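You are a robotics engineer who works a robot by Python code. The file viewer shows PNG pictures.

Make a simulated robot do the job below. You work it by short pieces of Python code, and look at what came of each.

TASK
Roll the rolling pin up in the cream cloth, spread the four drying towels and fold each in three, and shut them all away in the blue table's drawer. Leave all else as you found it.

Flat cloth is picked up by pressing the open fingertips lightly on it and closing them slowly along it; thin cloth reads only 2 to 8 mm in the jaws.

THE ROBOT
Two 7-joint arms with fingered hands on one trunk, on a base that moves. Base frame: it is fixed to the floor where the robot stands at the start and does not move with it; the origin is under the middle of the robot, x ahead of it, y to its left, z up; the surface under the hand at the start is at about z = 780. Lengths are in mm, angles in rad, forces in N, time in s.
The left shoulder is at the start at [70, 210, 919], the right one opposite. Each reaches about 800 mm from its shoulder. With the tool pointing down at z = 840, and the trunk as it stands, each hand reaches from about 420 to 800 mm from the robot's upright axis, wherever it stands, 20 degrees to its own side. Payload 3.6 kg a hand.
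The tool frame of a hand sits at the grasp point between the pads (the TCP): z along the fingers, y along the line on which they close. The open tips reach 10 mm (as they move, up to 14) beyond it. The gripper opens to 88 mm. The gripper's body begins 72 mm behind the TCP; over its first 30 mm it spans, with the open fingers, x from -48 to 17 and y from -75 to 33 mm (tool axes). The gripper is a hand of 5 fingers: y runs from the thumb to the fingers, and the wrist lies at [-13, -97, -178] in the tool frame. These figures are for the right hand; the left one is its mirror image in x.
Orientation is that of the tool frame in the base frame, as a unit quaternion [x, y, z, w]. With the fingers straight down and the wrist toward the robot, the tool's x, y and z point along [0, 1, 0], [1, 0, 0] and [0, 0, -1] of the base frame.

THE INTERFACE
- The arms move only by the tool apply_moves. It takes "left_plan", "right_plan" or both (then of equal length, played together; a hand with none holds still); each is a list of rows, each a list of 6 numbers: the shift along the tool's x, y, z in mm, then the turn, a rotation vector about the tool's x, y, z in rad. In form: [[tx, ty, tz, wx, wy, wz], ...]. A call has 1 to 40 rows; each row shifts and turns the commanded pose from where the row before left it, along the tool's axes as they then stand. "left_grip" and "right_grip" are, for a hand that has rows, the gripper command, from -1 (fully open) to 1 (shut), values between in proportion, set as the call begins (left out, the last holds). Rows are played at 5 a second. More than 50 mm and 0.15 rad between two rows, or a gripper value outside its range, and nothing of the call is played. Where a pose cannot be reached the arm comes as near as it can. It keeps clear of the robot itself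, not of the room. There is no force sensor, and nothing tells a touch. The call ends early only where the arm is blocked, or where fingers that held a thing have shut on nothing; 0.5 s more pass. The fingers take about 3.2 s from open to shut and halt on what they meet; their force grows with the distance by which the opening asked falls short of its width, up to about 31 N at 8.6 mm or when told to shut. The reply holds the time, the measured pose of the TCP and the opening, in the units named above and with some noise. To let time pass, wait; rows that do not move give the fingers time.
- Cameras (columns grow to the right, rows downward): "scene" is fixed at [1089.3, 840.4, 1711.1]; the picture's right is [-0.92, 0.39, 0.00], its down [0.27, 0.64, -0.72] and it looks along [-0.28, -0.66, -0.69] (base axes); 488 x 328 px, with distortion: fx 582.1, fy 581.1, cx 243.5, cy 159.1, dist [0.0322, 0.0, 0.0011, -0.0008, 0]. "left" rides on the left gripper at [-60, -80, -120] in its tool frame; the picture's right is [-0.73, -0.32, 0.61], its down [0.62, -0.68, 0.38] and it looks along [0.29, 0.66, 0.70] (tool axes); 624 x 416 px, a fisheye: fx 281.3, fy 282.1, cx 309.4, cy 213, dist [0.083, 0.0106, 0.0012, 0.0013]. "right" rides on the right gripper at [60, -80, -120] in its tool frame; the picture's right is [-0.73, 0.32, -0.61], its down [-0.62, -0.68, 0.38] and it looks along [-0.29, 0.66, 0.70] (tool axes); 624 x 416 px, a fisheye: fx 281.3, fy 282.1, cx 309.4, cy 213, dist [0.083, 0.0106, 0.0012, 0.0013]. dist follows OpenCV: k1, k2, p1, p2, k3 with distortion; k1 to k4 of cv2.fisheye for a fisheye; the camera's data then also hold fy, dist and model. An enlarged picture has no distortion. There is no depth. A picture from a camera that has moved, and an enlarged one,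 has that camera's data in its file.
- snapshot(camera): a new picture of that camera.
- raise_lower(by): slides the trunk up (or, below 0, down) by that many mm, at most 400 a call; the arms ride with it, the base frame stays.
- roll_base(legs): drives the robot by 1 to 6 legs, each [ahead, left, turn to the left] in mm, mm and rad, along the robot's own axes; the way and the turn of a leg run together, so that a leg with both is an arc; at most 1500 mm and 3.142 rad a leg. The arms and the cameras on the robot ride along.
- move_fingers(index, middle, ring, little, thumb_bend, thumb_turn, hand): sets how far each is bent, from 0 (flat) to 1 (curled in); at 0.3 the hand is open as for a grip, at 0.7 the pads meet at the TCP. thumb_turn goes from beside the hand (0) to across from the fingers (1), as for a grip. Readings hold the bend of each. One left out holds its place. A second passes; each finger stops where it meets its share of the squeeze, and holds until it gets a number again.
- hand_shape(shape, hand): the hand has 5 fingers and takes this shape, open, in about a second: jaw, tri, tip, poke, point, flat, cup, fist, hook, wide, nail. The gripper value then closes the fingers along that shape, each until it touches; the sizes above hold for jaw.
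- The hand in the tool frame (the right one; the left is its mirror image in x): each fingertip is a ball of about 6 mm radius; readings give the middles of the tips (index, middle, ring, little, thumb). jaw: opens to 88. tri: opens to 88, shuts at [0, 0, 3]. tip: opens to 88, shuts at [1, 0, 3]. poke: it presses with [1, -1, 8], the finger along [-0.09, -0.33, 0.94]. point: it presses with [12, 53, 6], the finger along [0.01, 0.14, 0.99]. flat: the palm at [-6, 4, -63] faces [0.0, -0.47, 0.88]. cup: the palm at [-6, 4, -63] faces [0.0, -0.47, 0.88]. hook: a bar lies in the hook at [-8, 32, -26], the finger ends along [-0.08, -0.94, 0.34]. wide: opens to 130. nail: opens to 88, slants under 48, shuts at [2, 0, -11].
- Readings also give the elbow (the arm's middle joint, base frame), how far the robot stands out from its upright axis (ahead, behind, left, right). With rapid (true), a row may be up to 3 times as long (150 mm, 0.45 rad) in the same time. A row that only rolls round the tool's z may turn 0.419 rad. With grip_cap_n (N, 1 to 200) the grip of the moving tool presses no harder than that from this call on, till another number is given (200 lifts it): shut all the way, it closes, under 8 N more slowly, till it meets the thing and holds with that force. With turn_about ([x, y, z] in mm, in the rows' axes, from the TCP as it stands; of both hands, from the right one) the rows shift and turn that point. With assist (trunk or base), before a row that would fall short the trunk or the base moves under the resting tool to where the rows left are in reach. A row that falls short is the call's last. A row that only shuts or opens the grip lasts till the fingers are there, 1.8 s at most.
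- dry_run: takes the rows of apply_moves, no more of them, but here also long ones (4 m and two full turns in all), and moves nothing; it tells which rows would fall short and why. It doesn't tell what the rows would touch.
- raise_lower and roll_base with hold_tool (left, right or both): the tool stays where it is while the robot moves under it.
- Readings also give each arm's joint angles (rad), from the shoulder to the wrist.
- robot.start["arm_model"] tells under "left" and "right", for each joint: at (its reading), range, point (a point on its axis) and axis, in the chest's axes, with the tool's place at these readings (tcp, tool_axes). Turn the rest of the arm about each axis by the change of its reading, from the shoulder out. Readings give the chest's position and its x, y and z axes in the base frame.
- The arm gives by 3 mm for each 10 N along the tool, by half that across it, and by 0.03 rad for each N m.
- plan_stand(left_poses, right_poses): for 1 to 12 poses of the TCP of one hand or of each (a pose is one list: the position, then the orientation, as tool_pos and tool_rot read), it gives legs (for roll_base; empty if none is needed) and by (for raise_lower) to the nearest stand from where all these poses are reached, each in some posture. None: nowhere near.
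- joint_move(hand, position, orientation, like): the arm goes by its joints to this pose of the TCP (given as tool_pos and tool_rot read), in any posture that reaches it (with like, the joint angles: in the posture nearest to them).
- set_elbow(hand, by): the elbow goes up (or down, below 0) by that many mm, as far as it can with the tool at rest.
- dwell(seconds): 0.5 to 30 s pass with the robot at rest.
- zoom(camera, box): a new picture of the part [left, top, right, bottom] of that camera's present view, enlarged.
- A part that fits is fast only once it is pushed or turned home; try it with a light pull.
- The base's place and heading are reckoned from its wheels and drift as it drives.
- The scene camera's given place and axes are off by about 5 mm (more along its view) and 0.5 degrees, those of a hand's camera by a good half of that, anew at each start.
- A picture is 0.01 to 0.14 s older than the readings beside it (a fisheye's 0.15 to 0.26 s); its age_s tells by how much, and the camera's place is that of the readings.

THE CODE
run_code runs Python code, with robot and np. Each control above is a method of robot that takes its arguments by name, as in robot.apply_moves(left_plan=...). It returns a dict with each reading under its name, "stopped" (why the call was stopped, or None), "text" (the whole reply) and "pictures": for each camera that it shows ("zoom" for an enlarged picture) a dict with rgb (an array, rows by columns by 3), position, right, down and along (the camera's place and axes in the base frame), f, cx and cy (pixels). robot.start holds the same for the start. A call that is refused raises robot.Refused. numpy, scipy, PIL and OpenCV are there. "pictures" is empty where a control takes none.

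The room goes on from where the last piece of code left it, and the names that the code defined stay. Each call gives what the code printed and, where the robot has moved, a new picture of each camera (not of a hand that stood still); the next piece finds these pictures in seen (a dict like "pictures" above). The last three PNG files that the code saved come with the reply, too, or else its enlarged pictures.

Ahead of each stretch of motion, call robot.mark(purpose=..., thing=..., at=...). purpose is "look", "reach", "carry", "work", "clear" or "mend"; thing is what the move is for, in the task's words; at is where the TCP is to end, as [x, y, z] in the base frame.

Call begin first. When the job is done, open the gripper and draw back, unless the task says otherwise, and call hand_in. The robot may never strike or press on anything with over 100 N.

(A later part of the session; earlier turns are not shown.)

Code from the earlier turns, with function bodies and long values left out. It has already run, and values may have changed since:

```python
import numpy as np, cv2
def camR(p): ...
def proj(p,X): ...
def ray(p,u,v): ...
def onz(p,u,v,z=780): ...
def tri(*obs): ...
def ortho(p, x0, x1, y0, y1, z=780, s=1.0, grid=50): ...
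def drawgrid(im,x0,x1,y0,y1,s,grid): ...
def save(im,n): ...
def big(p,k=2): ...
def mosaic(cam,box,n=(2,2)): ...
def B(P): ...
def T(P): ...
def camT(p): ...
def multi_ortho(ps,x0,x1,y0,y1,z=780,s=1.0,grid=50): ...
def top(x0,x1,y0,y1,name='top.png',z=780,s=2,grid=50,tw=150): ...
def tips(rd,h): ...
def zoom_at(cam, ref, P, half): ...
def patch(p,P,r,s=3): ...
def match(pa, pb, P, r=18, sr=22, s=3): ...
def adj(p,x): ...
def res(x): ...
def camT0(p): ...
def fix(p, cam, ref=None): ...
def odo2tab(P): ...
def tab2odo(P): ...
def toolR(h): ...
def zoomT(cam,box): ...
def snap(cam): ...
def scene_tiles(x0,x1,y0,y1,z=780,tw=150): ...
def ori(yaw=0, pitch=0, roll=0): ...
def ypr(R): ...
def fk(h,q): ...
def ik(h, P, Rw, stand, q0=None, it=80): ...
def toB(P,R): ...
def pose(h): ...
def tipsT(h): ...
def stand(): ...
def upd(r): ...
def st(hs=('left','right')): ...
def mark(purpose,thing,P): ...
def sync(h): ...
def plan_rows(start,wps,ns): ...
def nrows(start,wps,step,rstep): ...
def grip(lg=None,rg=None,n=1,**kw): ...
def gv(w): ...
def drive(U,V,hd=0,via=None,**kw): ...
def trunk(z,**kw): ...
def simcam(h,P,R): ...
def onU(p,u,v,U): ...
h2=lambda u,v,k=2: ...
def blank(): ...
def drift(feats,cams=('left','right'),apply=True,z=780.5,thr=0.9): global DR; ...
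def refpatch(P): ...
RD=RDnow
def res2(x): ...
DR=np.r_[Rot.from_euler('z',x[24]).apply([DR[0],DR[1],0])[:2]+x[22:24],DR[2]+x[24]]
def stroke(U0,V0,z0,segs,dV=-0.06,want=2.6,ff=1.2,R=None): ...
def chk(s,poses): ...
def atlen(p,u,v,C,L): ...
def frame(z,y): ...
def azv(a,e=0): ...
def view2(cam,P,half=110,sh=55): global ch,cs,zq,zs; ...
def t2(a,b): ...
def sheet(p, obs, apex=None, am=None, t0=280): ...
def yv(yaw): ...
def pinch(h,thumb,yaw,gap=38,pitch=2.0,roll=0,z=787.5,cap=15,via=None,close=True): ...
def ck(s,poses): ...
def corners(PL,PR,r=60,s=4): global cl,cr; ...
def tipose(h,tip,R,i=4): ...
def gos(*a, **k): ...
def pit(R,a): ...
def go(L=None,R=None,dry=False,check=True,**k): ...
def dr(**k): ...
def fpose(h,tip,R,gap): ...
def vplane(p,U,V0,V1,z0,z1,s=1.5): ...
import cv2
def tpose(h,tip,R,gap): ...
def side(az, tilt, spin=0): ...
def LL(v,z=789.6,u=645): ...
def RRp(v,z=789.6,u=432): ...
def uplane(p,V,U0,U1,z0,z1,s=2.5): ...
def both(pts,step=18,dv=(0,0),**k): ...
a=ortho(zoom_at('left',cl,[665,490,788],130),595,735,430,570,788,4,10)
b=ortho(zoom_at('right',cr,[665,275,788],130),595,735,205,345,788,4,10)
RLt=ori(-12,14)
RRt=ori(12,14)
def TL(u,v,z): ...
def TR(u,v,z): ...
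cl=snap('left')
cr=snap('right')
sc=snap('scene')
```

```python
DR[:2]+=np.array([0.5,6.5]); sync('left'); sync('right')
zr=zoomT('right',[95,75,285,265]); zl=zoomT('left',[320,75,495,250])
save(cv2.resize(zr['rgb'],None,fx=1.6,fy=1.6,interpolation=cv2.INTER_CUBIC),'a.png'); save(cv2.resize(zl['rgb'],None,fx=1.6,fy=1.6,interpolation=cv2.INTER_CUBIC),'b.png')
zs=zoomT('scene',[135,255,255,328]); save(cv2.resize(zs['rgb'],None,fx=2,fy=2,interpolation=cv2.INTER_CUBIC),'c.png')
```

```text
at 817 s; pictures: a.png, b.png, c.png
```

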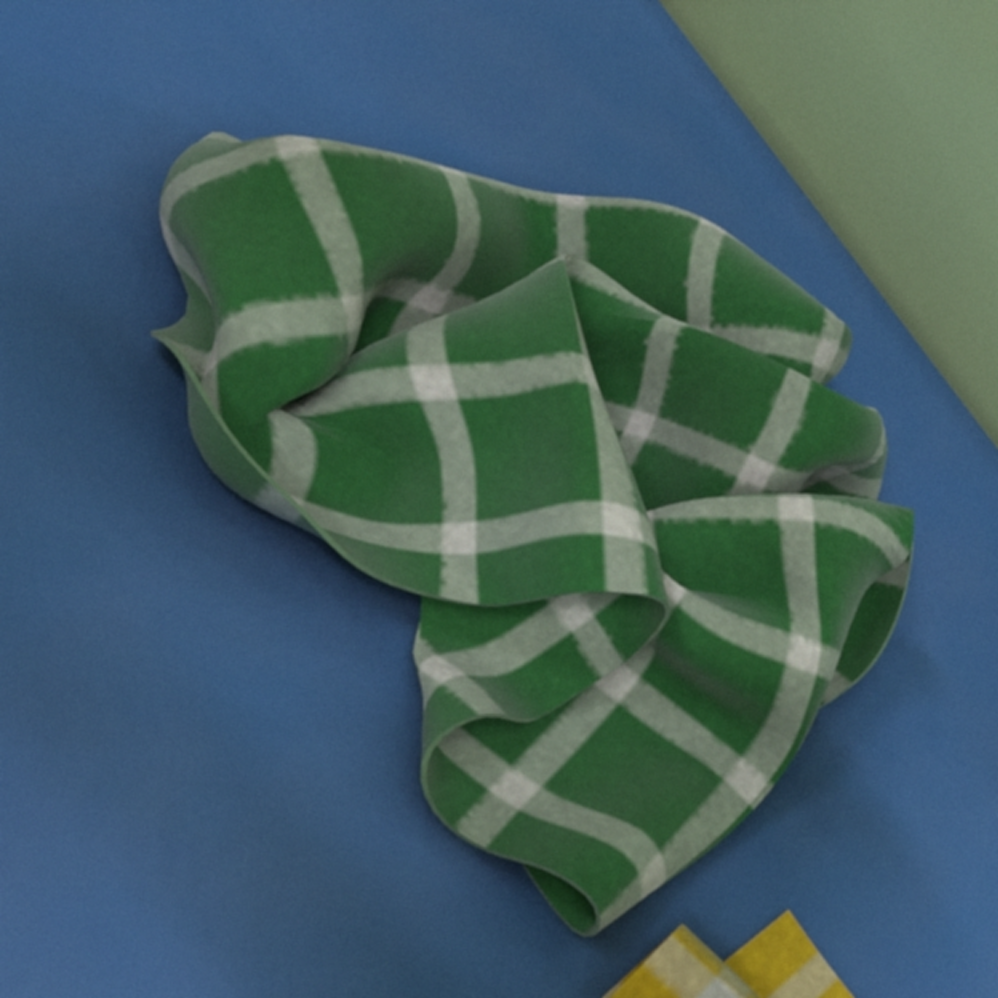

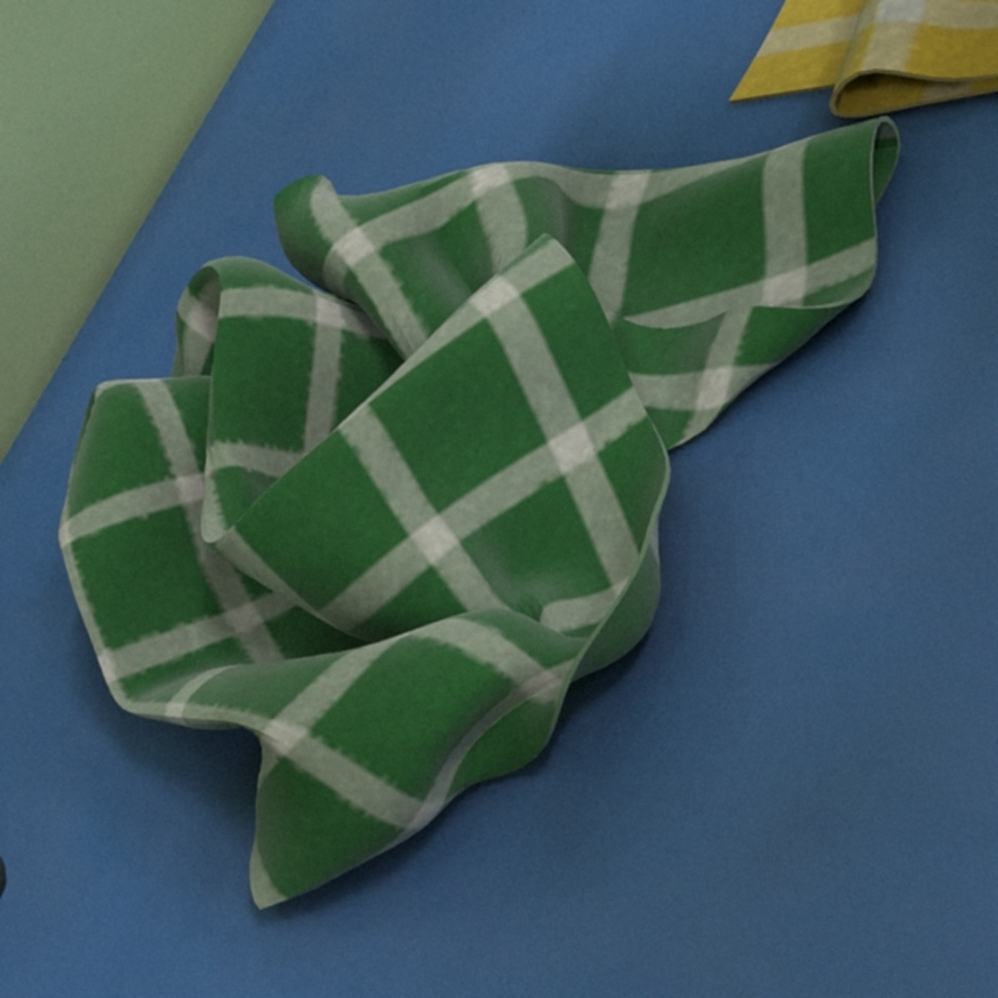

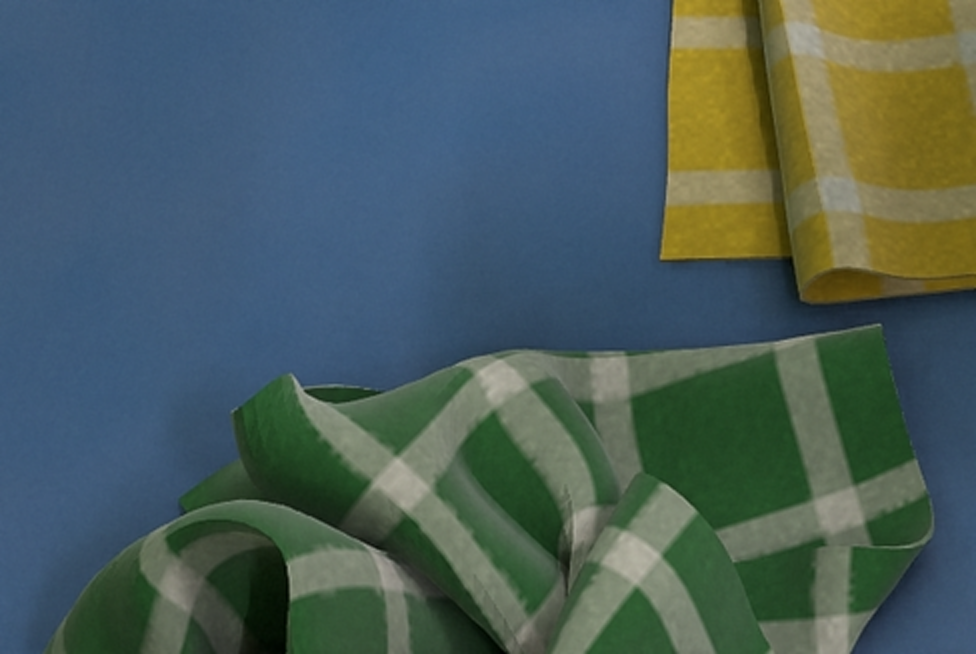

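```python
z1=zoomT('left',[350,175,440,250]); z2=zoomT('right',[100,85,170,180])
save(np.hstack([z1['rgb'],z2['rgb']]),'a.png')
z3=zoomT('scene',[140,285,200,328]); z4=zoomT('right',[225,110,285,225])
save(cv2.resize(z3['rgb'],None,fx=1.5,fy=1.5,interpolation=cv2.INTER_CUBIC),'b.png'); save(z4['rgb'],'c.png')
print(tri((zl,260/1.6,908/1.6),(zr,152/1.6,333/1.6)))
print(onz(zs,180/2,500/2,782))
```

```text
(array([754.3, 811.7, 740.8]), [25.7, 25.7])
[850.302 620.753 782.   ]
at 817 s; pictures: a.png, b.png, c.png
```

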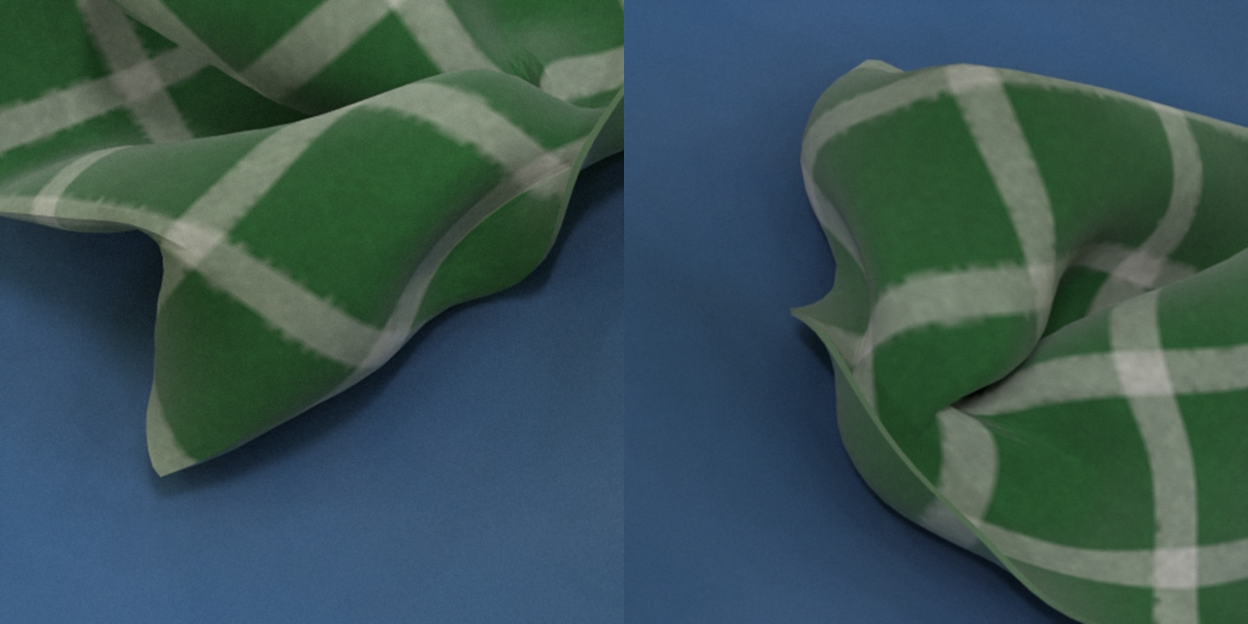

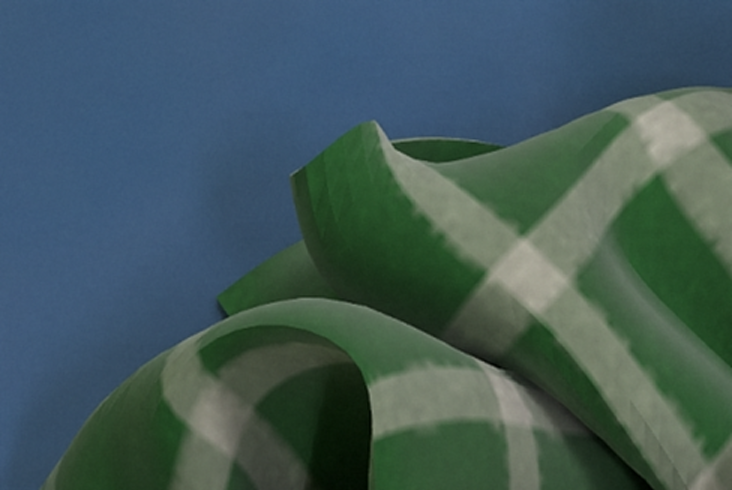

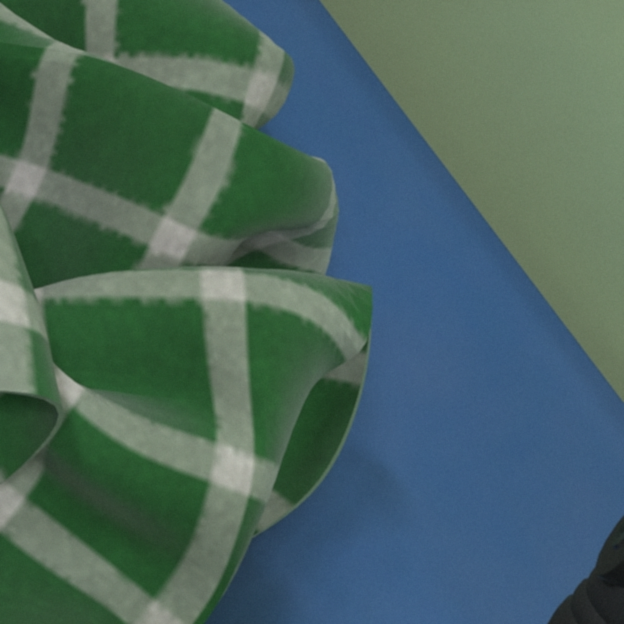

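```python
print('turn',tri((z1,548,262),(z2,168,313)))
print('stripe at edge',tri((z1,580,172),(z2,335,510)))
print('G',onz(z1,161,476,784),onz(z1,161,476,795))
print('crossing',tri((z1,195,240),(z2,345,75)))
print('top fold',tri((zl,545/1.6,236/1.6),(zr,664/1.6,610/1.6)))
print('edge2',tri((zl,645/1.6,408/1.6),(zr,462/1.6,602/1.6)))
print('mound',tri((z1,430,95),(z2,415,290)))
a=ortho(zl,660,900,680,860,790,4,10); b=ortho(zr,660,900,680,860,790,4,10); save(np.hstack([a,b]),'a.png')
```

```text
turn (array([701.4, 762.2, 788. ]), [0.6, 0.6])
stripe at edge (array([719.8, 730.7, 757.8]), [0.4, 0.4])
G [753.593 822.266 784.   ] [745.505 824.261 795.   ]
crossing (array([744.8, 786.7, 820.9]), [0.4, 0.4])
top fold (array([746.9, 638.5, 821.5]), [0.4, 0.4])
edge2 (array([717.3, 669.6, 794.2]), [1.3, 1.3])
mound (array([729.7, 743.5, 808.3]), [4.8, 4.8])
at 817 s; pictures: a.png
```

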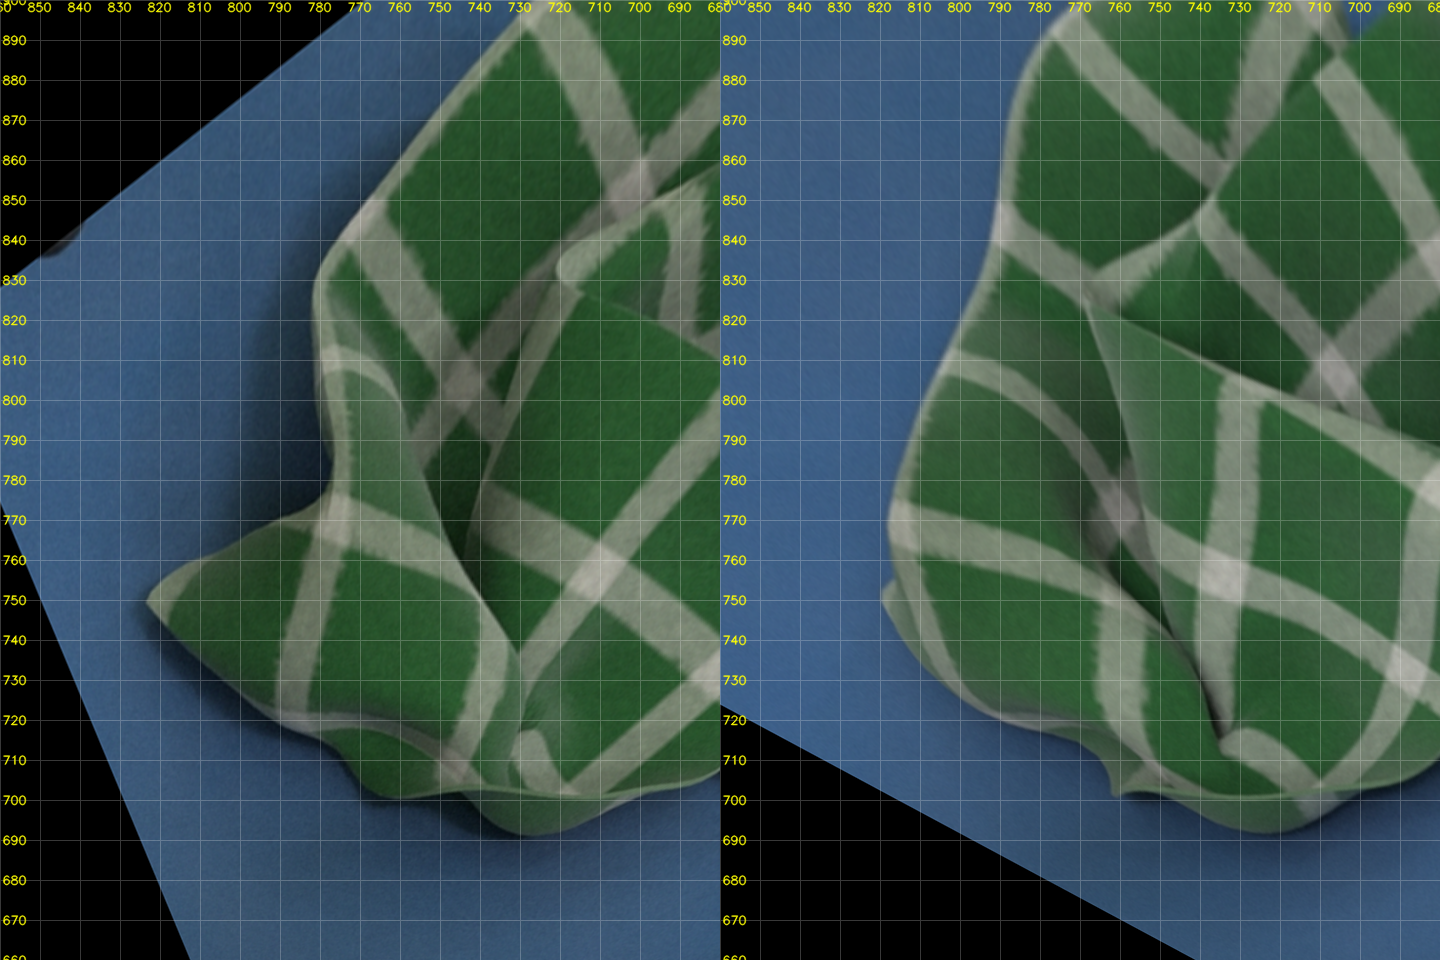

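```python
RG=ori(33,0); PG=np.array([749,805,789.])
mark('reach','green towel: first corner',PG)
print(ik('left',PG,RG,(111,564,0,1214),np.array(RD['left_joint angles'])))
Lp=[(np.array([700,840,920.]),ori(5,2)),(PG+[-8,0,85],RG),(PG+[0,0,52],RG)]
print(dr(L=Lp+[(PG,RG)]))
go(L=Lp,R=[(np.array([640,500,965.]),ori(18,5)),(np.array([625,480,970.]),ori(18,3)),(np.array([620,470,975.]),ori(18,3))],lg=gv(50),step=35)
cl=snap('left'); cr=snap('right')
zl=zoomT('left',[230,170,450,390]); save(zl['rgb'],'a.png')
save(ortho(zoom_at('left',cl,[750,795,790],110),690,820,730,860,790,6,10),'b.png'); print(tipsT('left'))
```

```text
(array([ 1.084,  0.507, -1.551,  1.087,  0.578, -1.05 ,  1.527]), np.float64(6.355287432313019e-14), np.float64(2.9711790209889935e-16), np.float64(0.3632955718389763), array([ 428.943,  897.967, 1083.472]))
every row is in reach
left [748.4 802.9 842. ] [33.  -0.2  0. ] err [-0.6 -2.1  1. ] gap 48.8
right [619.6 468.8 974.9] [18.2  3.2  0.1] err [-0.4 -1.2 -0.1] gap 42.6
[[776.612 815.273 838.613]
 [769.549 827.26  839.215]
 [761.67  840.147 841.717]
 [756.892 851.23  851.014]
 [721.184 784.78  840.792]]
at 819 s; pictures: scene, right, left, a.png, b.png
```

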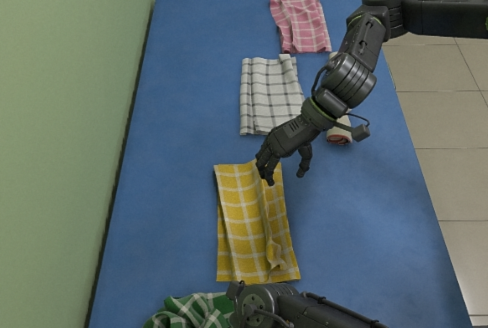

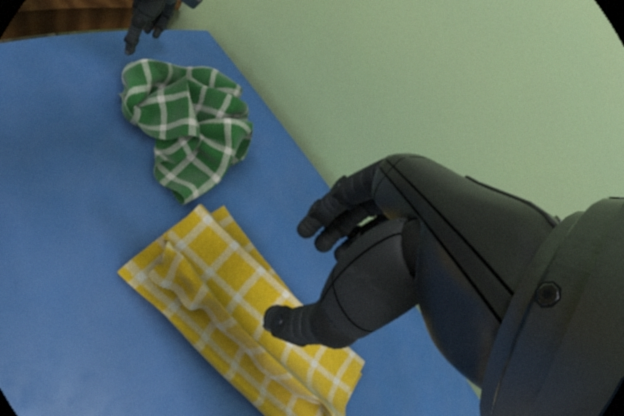

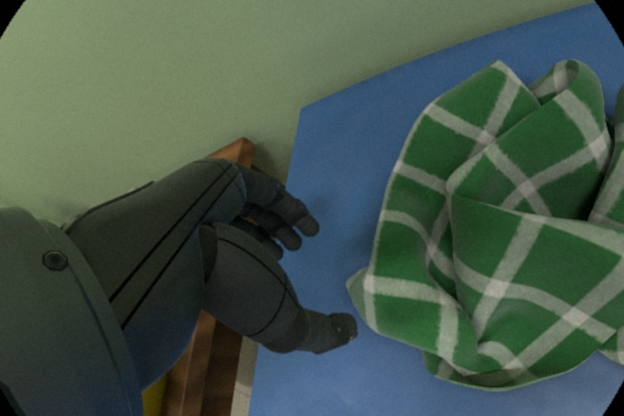

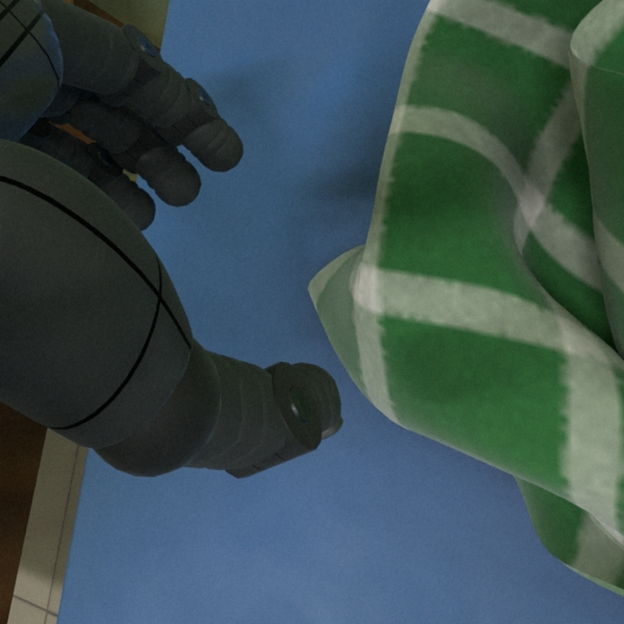

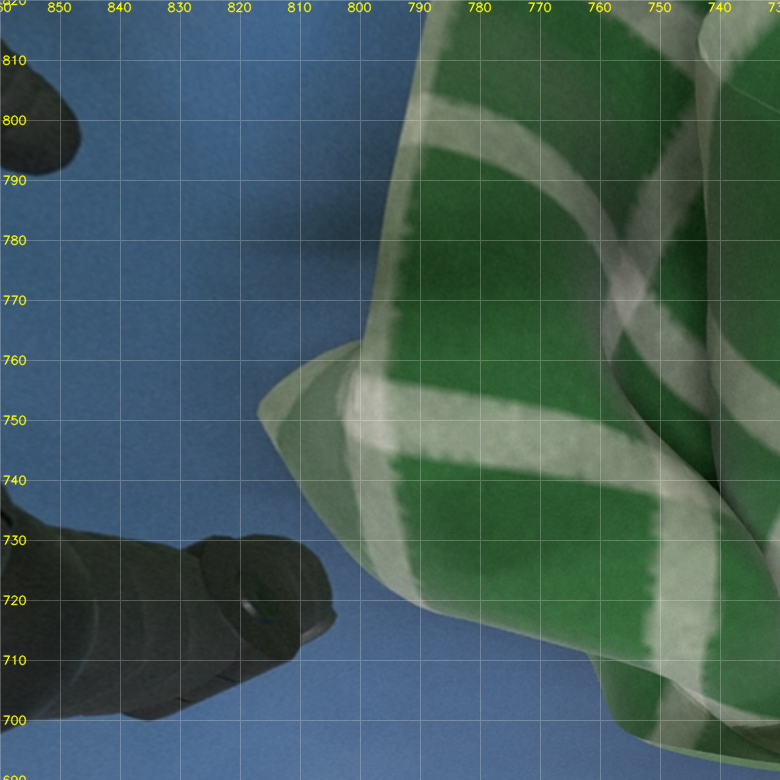

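```python
RG=ori(28,0); PG=np.array([749,805,789.])
gos(L=[(PG+[0,0,20],RG),(PG,RG)],step=16,grip_cap_n=15)
a=zoomT('left',[250,180,450,380])['rgb']
gos(L=[(PG+[0,0,0.5],RG)],lg=gv(13),hold=7)
b=zoomT('left',[250,180,450,380])['rgb']
save(np.hstack([a,b]),'a.png'); print(tipsT('left'))
```

```text
left [748.2 803.1 789.8] [27.8  0.2 -0. ] err [-0.8 -1.9  0.8] gap 48.8
left [748.6 803.  790.2] [27.9  0.2 -0. ] err [-0.4 -2.   0.7] gap 9.0
[[757.558 802.091 787.022]
 [753.444 815.64  787.428]
 [741.658 826.149 789.011]
 [737.069 837.751 800.413]
 [738.867 797.635 788.769]]
at 824 s; pictures: scene, left, a.png
```

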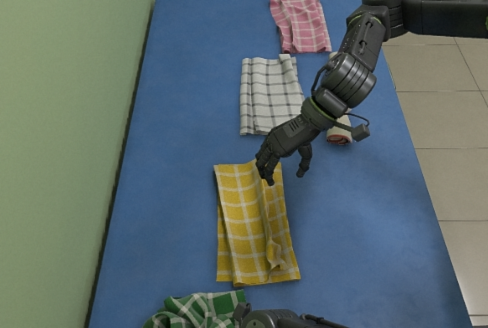

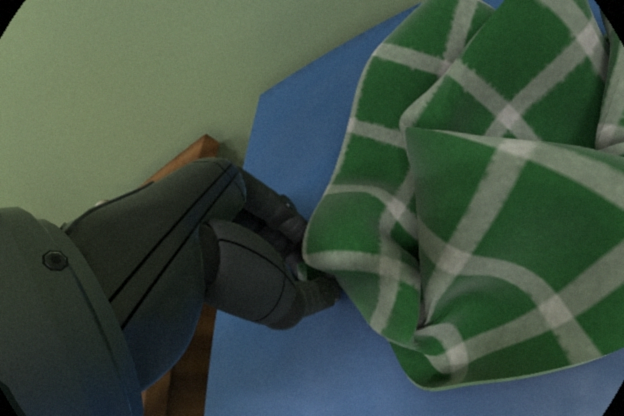

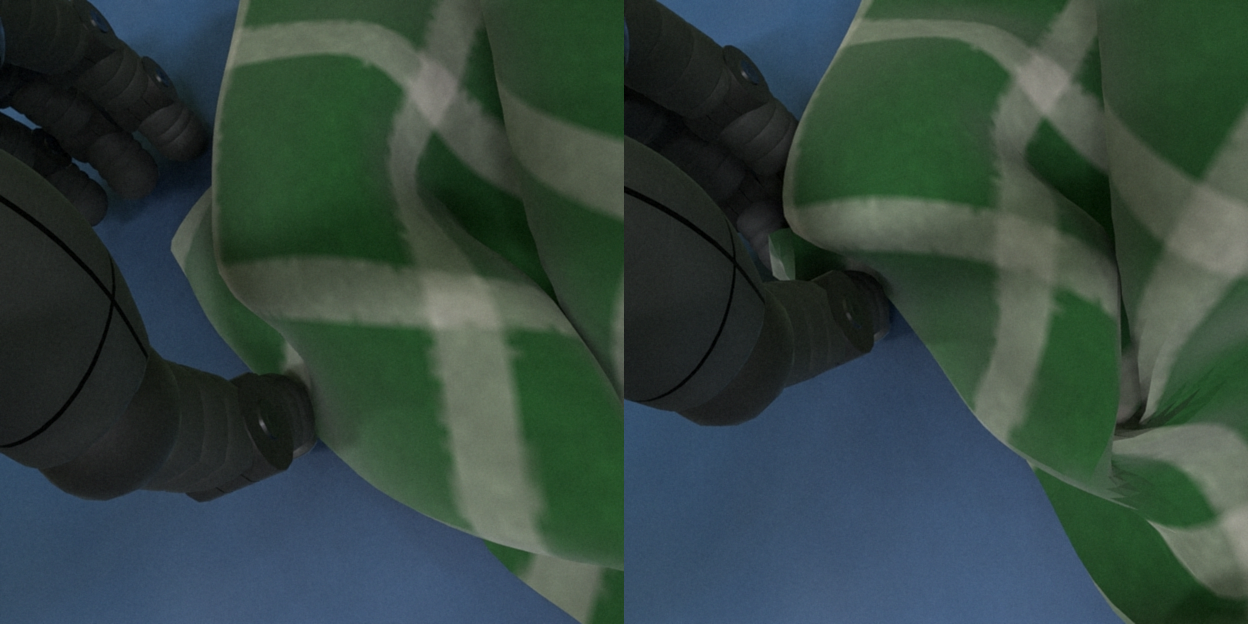

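```python
grip(lg=1,n=3,grip_cap_n=15)
mark('work','green towel: spread',[680,780,1150])
go(L=[(PG+[0,0,18],RG),(PG+[-10,5,70],ori(22,0)),(PG+[-25,5,130],ori(10,0))],step=16)
a=zoomT('left',[250,180,450,380])['rgb']; b=zoomT('right',[60,0,270,210])['rgb']
save(np.hstack([a,b]),'a.png')
```

```text
gaps 2.8 42.6
left [723.2 808.3 920.2] [10.2  0.3  0.4] err [-0.8 -1.7  1.2] gap 2.5
at 828 s; pictures: scene, left, a.png
```

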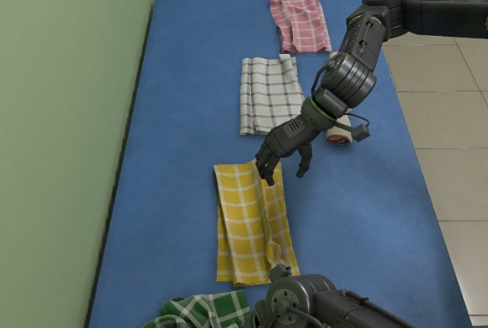

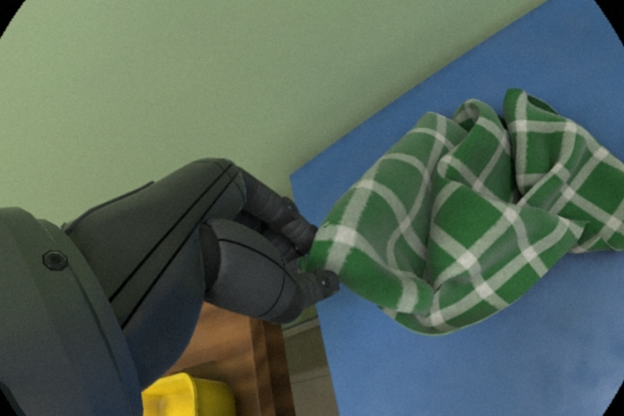

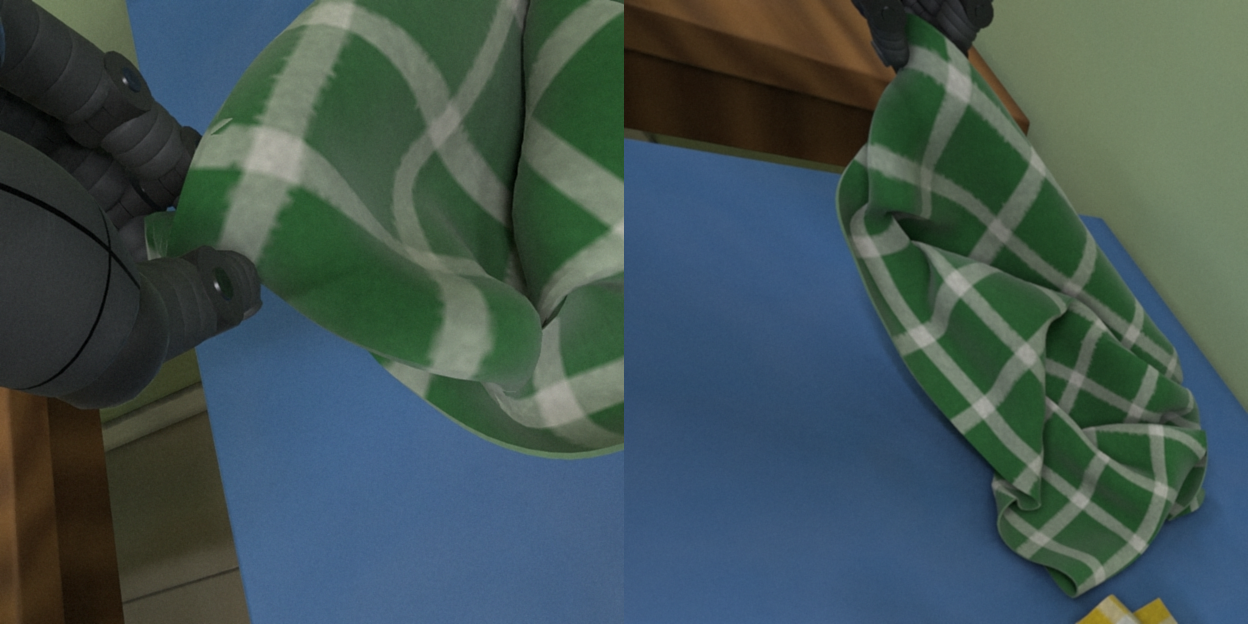

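```python
trunk(1330)
Lp=[(np.array([690,790,1150.]),ori(-15,0)),(np.array([650,770,1260.]),ori(-45,0))]
Rp=[(np.array([610,470,1060.]),side(100,75)),(np.array([600,470,1030.]),side(92,55))]
go(L=Lp,R=Rp,rg=gv(60),step=20,hold=6)
cl=snap('left'); cr=snap('right')
zl=zoomT('left',[290,160,530,400]); save(zl['rgb'],'a.png')
zr=zoomT('right',[0,0,300,340]); save(zr['rgb'],'c.png')
```

```text
left [ 649.9  771.2 1260.1] [-45.   -0.1  -0.1] err [-0.1  1.2  0.1] gap 0.9
right [ 600.1  470.1 1030.6] [ 1.9 -0.1 35.1] err [0.1 0.1 0.6] gap 59.6
at 836 s; pictures: scene, right, left, a.png, c.png
```

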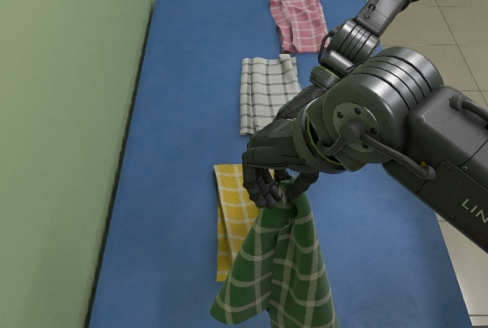

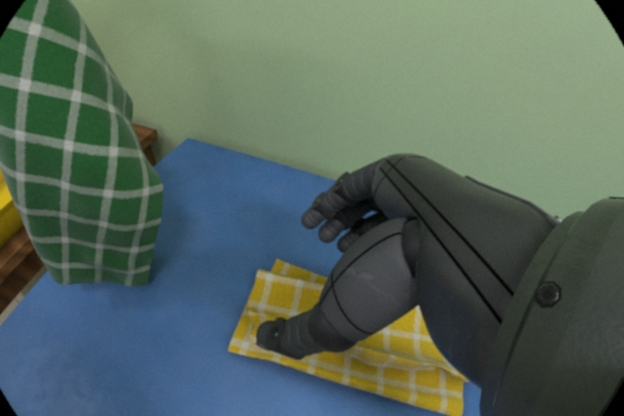

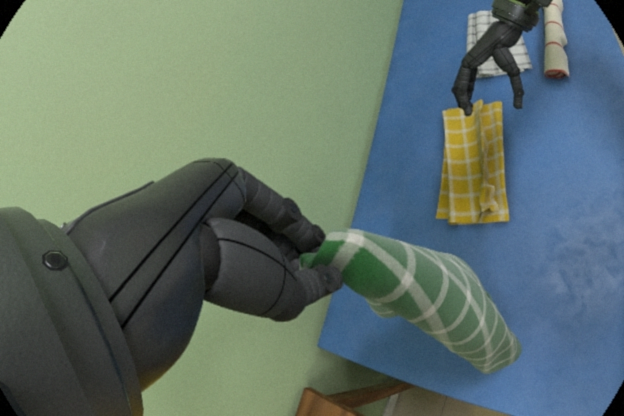

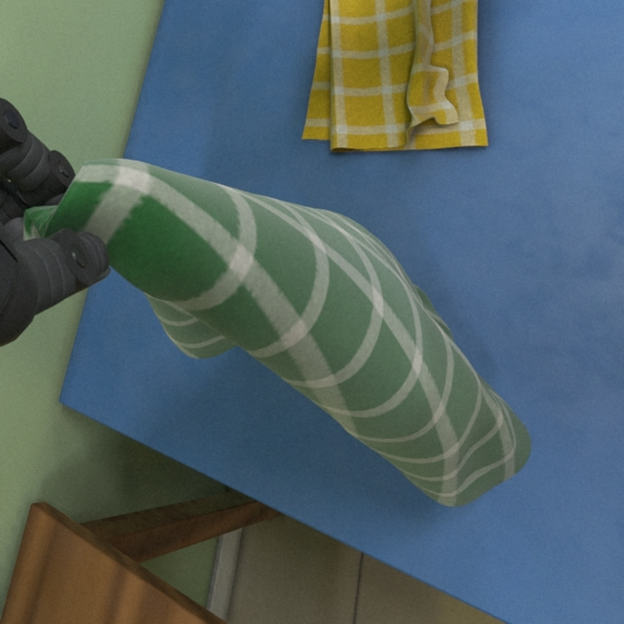

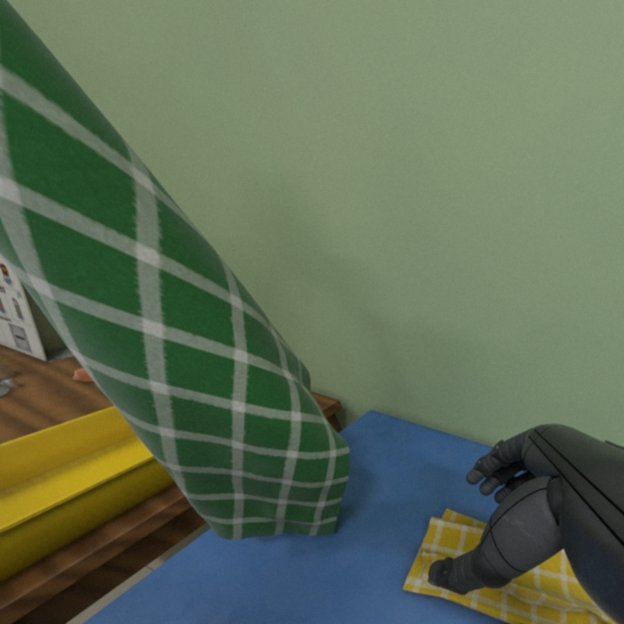

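```python
zs=zoomT('scene',[180,160,360,328]); save(cv2.resize(zs['rgb'],None,fx=2.6,fy=2.6,interpolation=cv2.INTER_CUBIC),'a.png')
a=zoomT('left',[270,210,390,330])['rgb']; save(a,'b.png')
st()
```

```text
left [ 649.9  771.2 1260.1] [-45.   -0.1  -0.1] gap 0.9 q [ 1.75  1.03 -1.46  1.76  1.73 -1.17 -0.03]
right [ 600.1  470.1 1030.6] [ 1.9 -0.1 35.1] gap 59.6 q [ 0.76  0.95 -1.16  2.06  0.68 -0.74  1.37]
stand [ 110.9  564.5    0.1 1330. ] t 835.3
at 840 s; pictures: a.png, b.png
```

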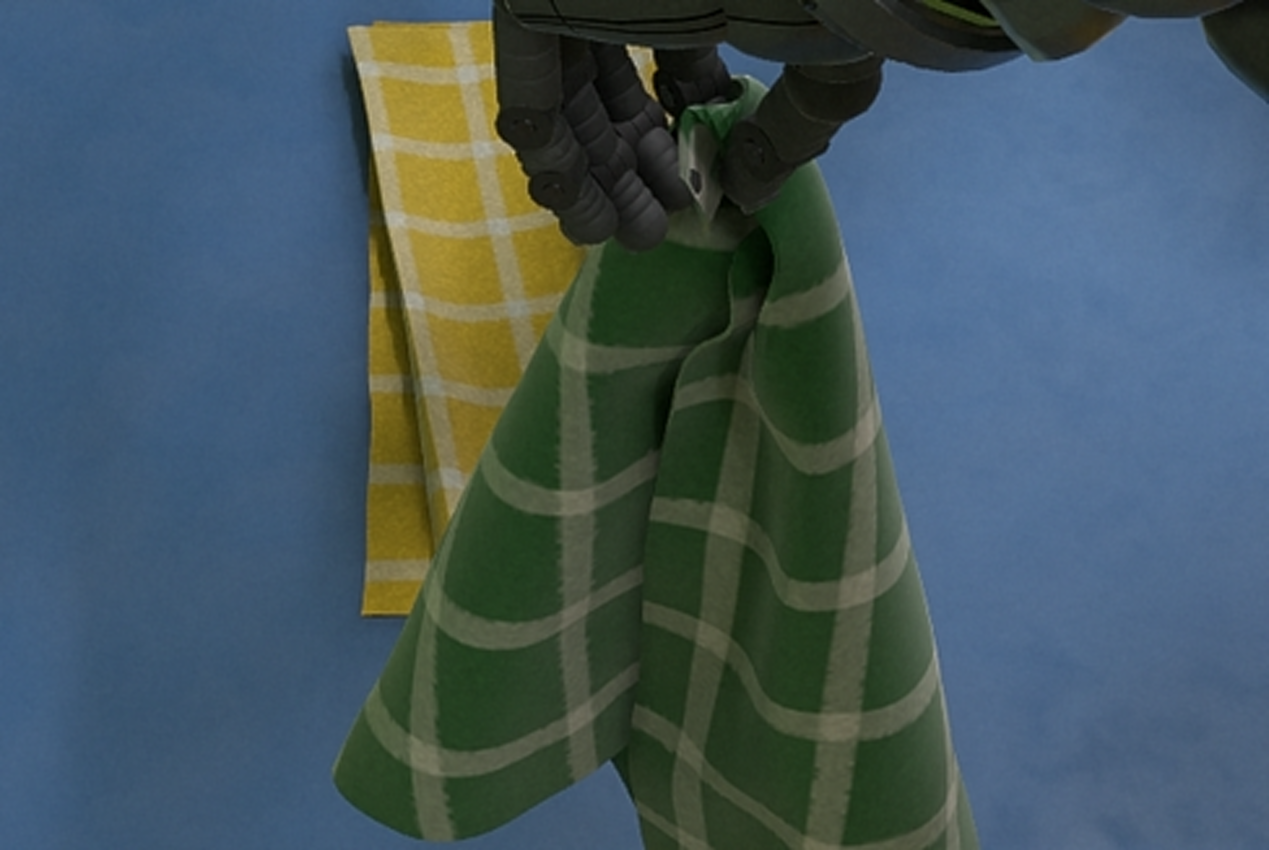

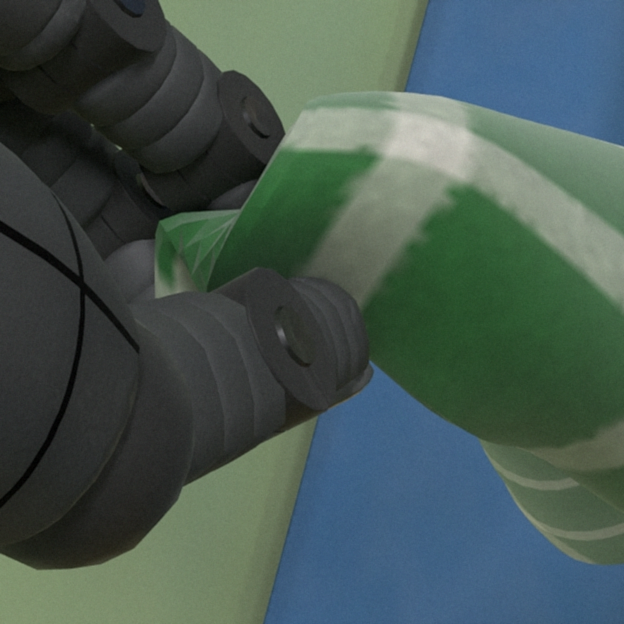

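```python
cl=snap('left'); cr=snap('right')
zr=zoomT('right',[10,150,200,320]); zl=zoomT('left',[420,240,550,390])
save(np.hstack([zr['rgb'],zl['rgb']]),'a.png')
for z in (782,790,800,820): print(z,onz(cr,150,285,z).round(),onz(cr,56,282,z).round(),onz(cr,163,185,z+60).round())
```

```text
782 [618. 713. 782.] [538. 873. 782.] [761. 781. 842.]
790 [616. 708. 790.] [538. 864. 790.] [755. 773. 850.]
800 [614. 701. 800.] [537. 853. 800.] [748. 763. 860.]
820 [609. 687. 820.] [537. 830. 820.] [733. 742. 880.]
at 841 s; pictures: a.png
```

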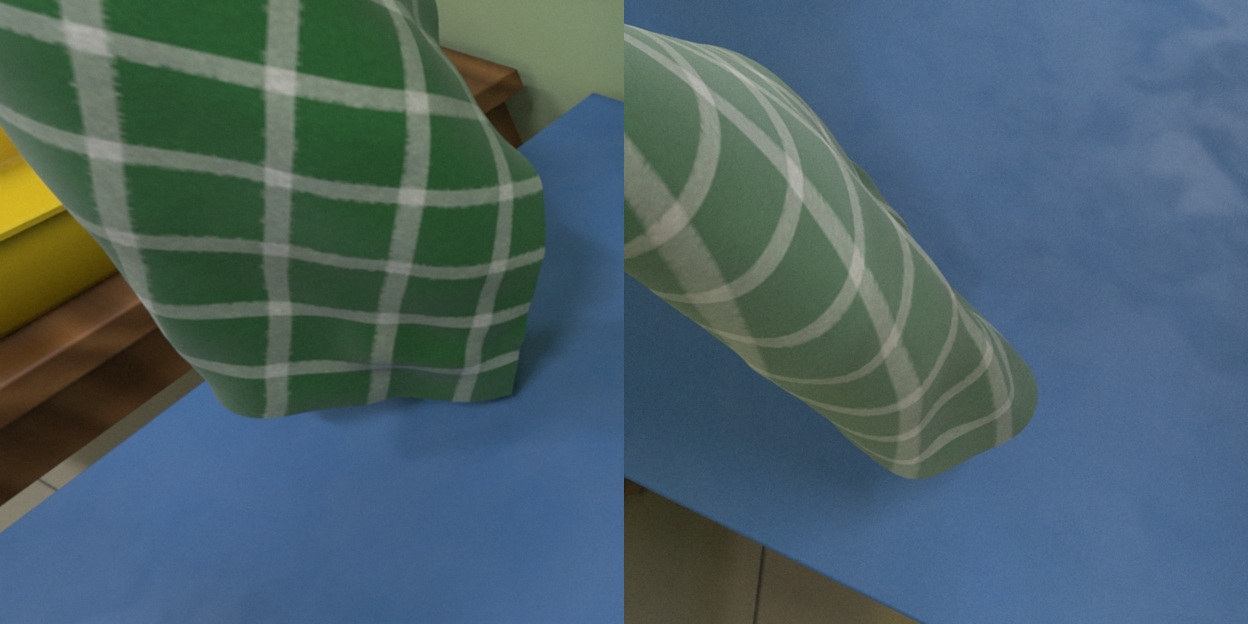

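```python
mark('reach','green towel: diagonal corner',[625,735,788])
Lp=[(np.array([660,805,1215.]),ori(-45,0)),(np.array([672,850,1140.]),ori(-45,0))]
Rp=[(np.array([595,560,990.]),ori(30,0,18)),(np.array([600,650,950.]),ori(58,3))]
print(dr(L=Lp,R=Rp)[:200])
go(L=Lp,R=Rp,rg=gv(45),step=25)
trunk(1230,hold_tool='left')
sync('right'); st()
cr=snap('right')
zr=zoom_at('right',cr,[630,740,790],100); save(zr['rgb'],'a.png')
save(ortho(zr,560,720,660,820,782,5,10),'b.png')
```

```text
every row is in reach
left [ 672.3  851.6 1140.1] [-45.1  -0.   -0.2] err [0.3 1.6 0.1] gap 0.7
right [601.5 651.5 950.4] [57.6  2.8 -0.1] err [1.5 1.5 0.4] gap 44.4
left [ 672.   851.  1141.1] [-45.1  -0.   -0.2] gap 0.7 q [ 1.7   1.1  -1.46  1.58  1.82 -1.18 -0.31]
right [600.7 650.9 851.9] [57.6  2.8 -0.1] gap 44.4 q [ 1.09  0.31 -1.6   1.56  0.83 -0.74  0.43]
stand [ 110.9  564.5    0.1 1231.5] t 846.0
at 846 s; pictures: scene, right, left, a.png, b.png
```

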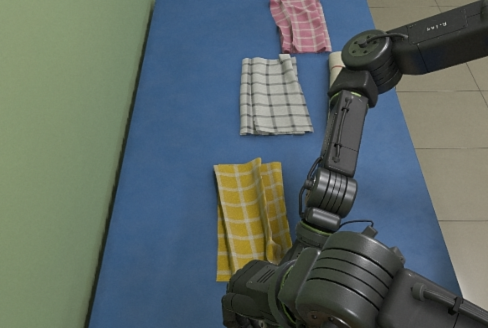

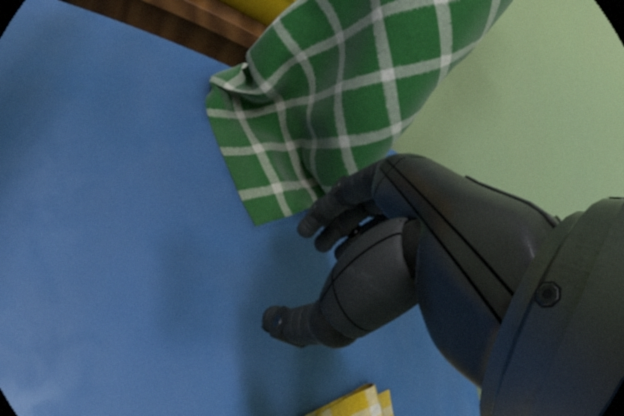

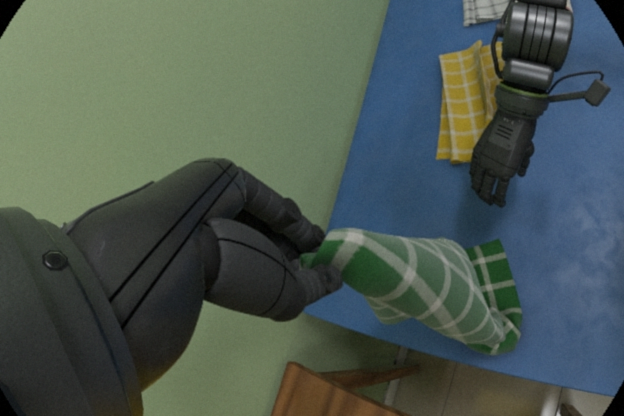

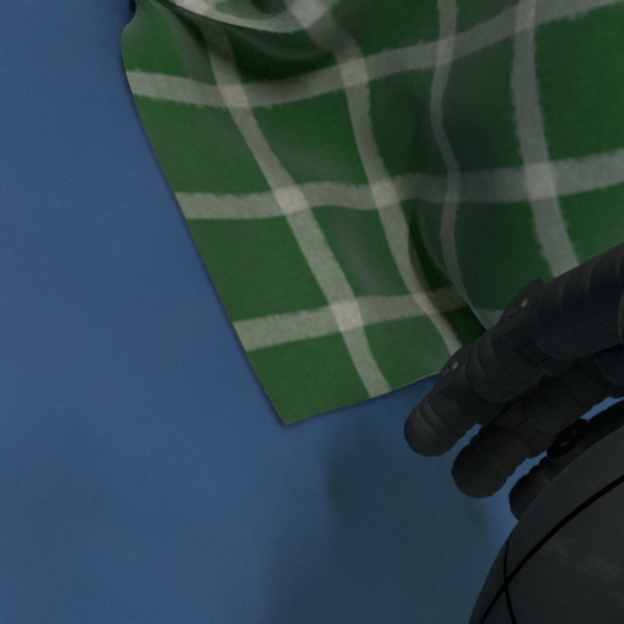

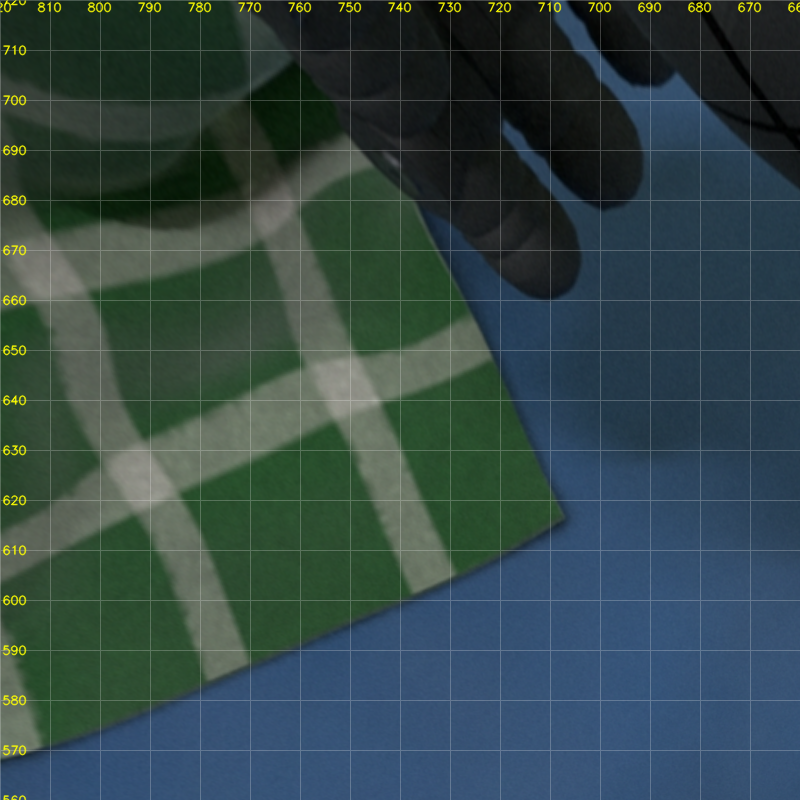

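```python
PB,RB=pinch('right',(615.5,734),25,gap=45,pitch=2,z=788)
gos(R=[(PB+[-8,-20,50],ori(32,2)),(PB+[0,0,16],RB),(PB,RB)],rg=gv(45),step=22,grip_cap_n=15)
print(tipsT('right'))
a=zoomT('right',[194,180,374,350])['rgb']
d=np.array([*yv(25)[:2],0])
gos(R=[(PB+d*15,RB)],rg=gv(14),step=2.5,hold=2)
b=zoomT('right',[194,180,374,350])['rgb']
save(np.hstack([a,b]),'a.png'); print(tipsT('right'))
```

```text
right [640.6 746.9 791.2] [25.4  1.9  0.1] err [-0.7  0.9  3.2] gap 44.4
[[663.899 763.063 789.66 ]
 [671.194 750.032 789.36 ]
 [676.486 738.702 791.43 ]
 [683.662 727.136 802.357]
 [614.518 734.234 787.812]]
right [655.2 754.  790. ] [25.4  2.2  0. ] err [0.3 1.6 2. ] gap 5.8
[[658.127 760.43  787.108]
 [664.137 748.228 787.005]
 [666.249 733.734 789.531]
 [672.078 721.437 800.028]
 [647.359 751.672 788.992]]
at 851 s; pictures: scene, right, a.png
```

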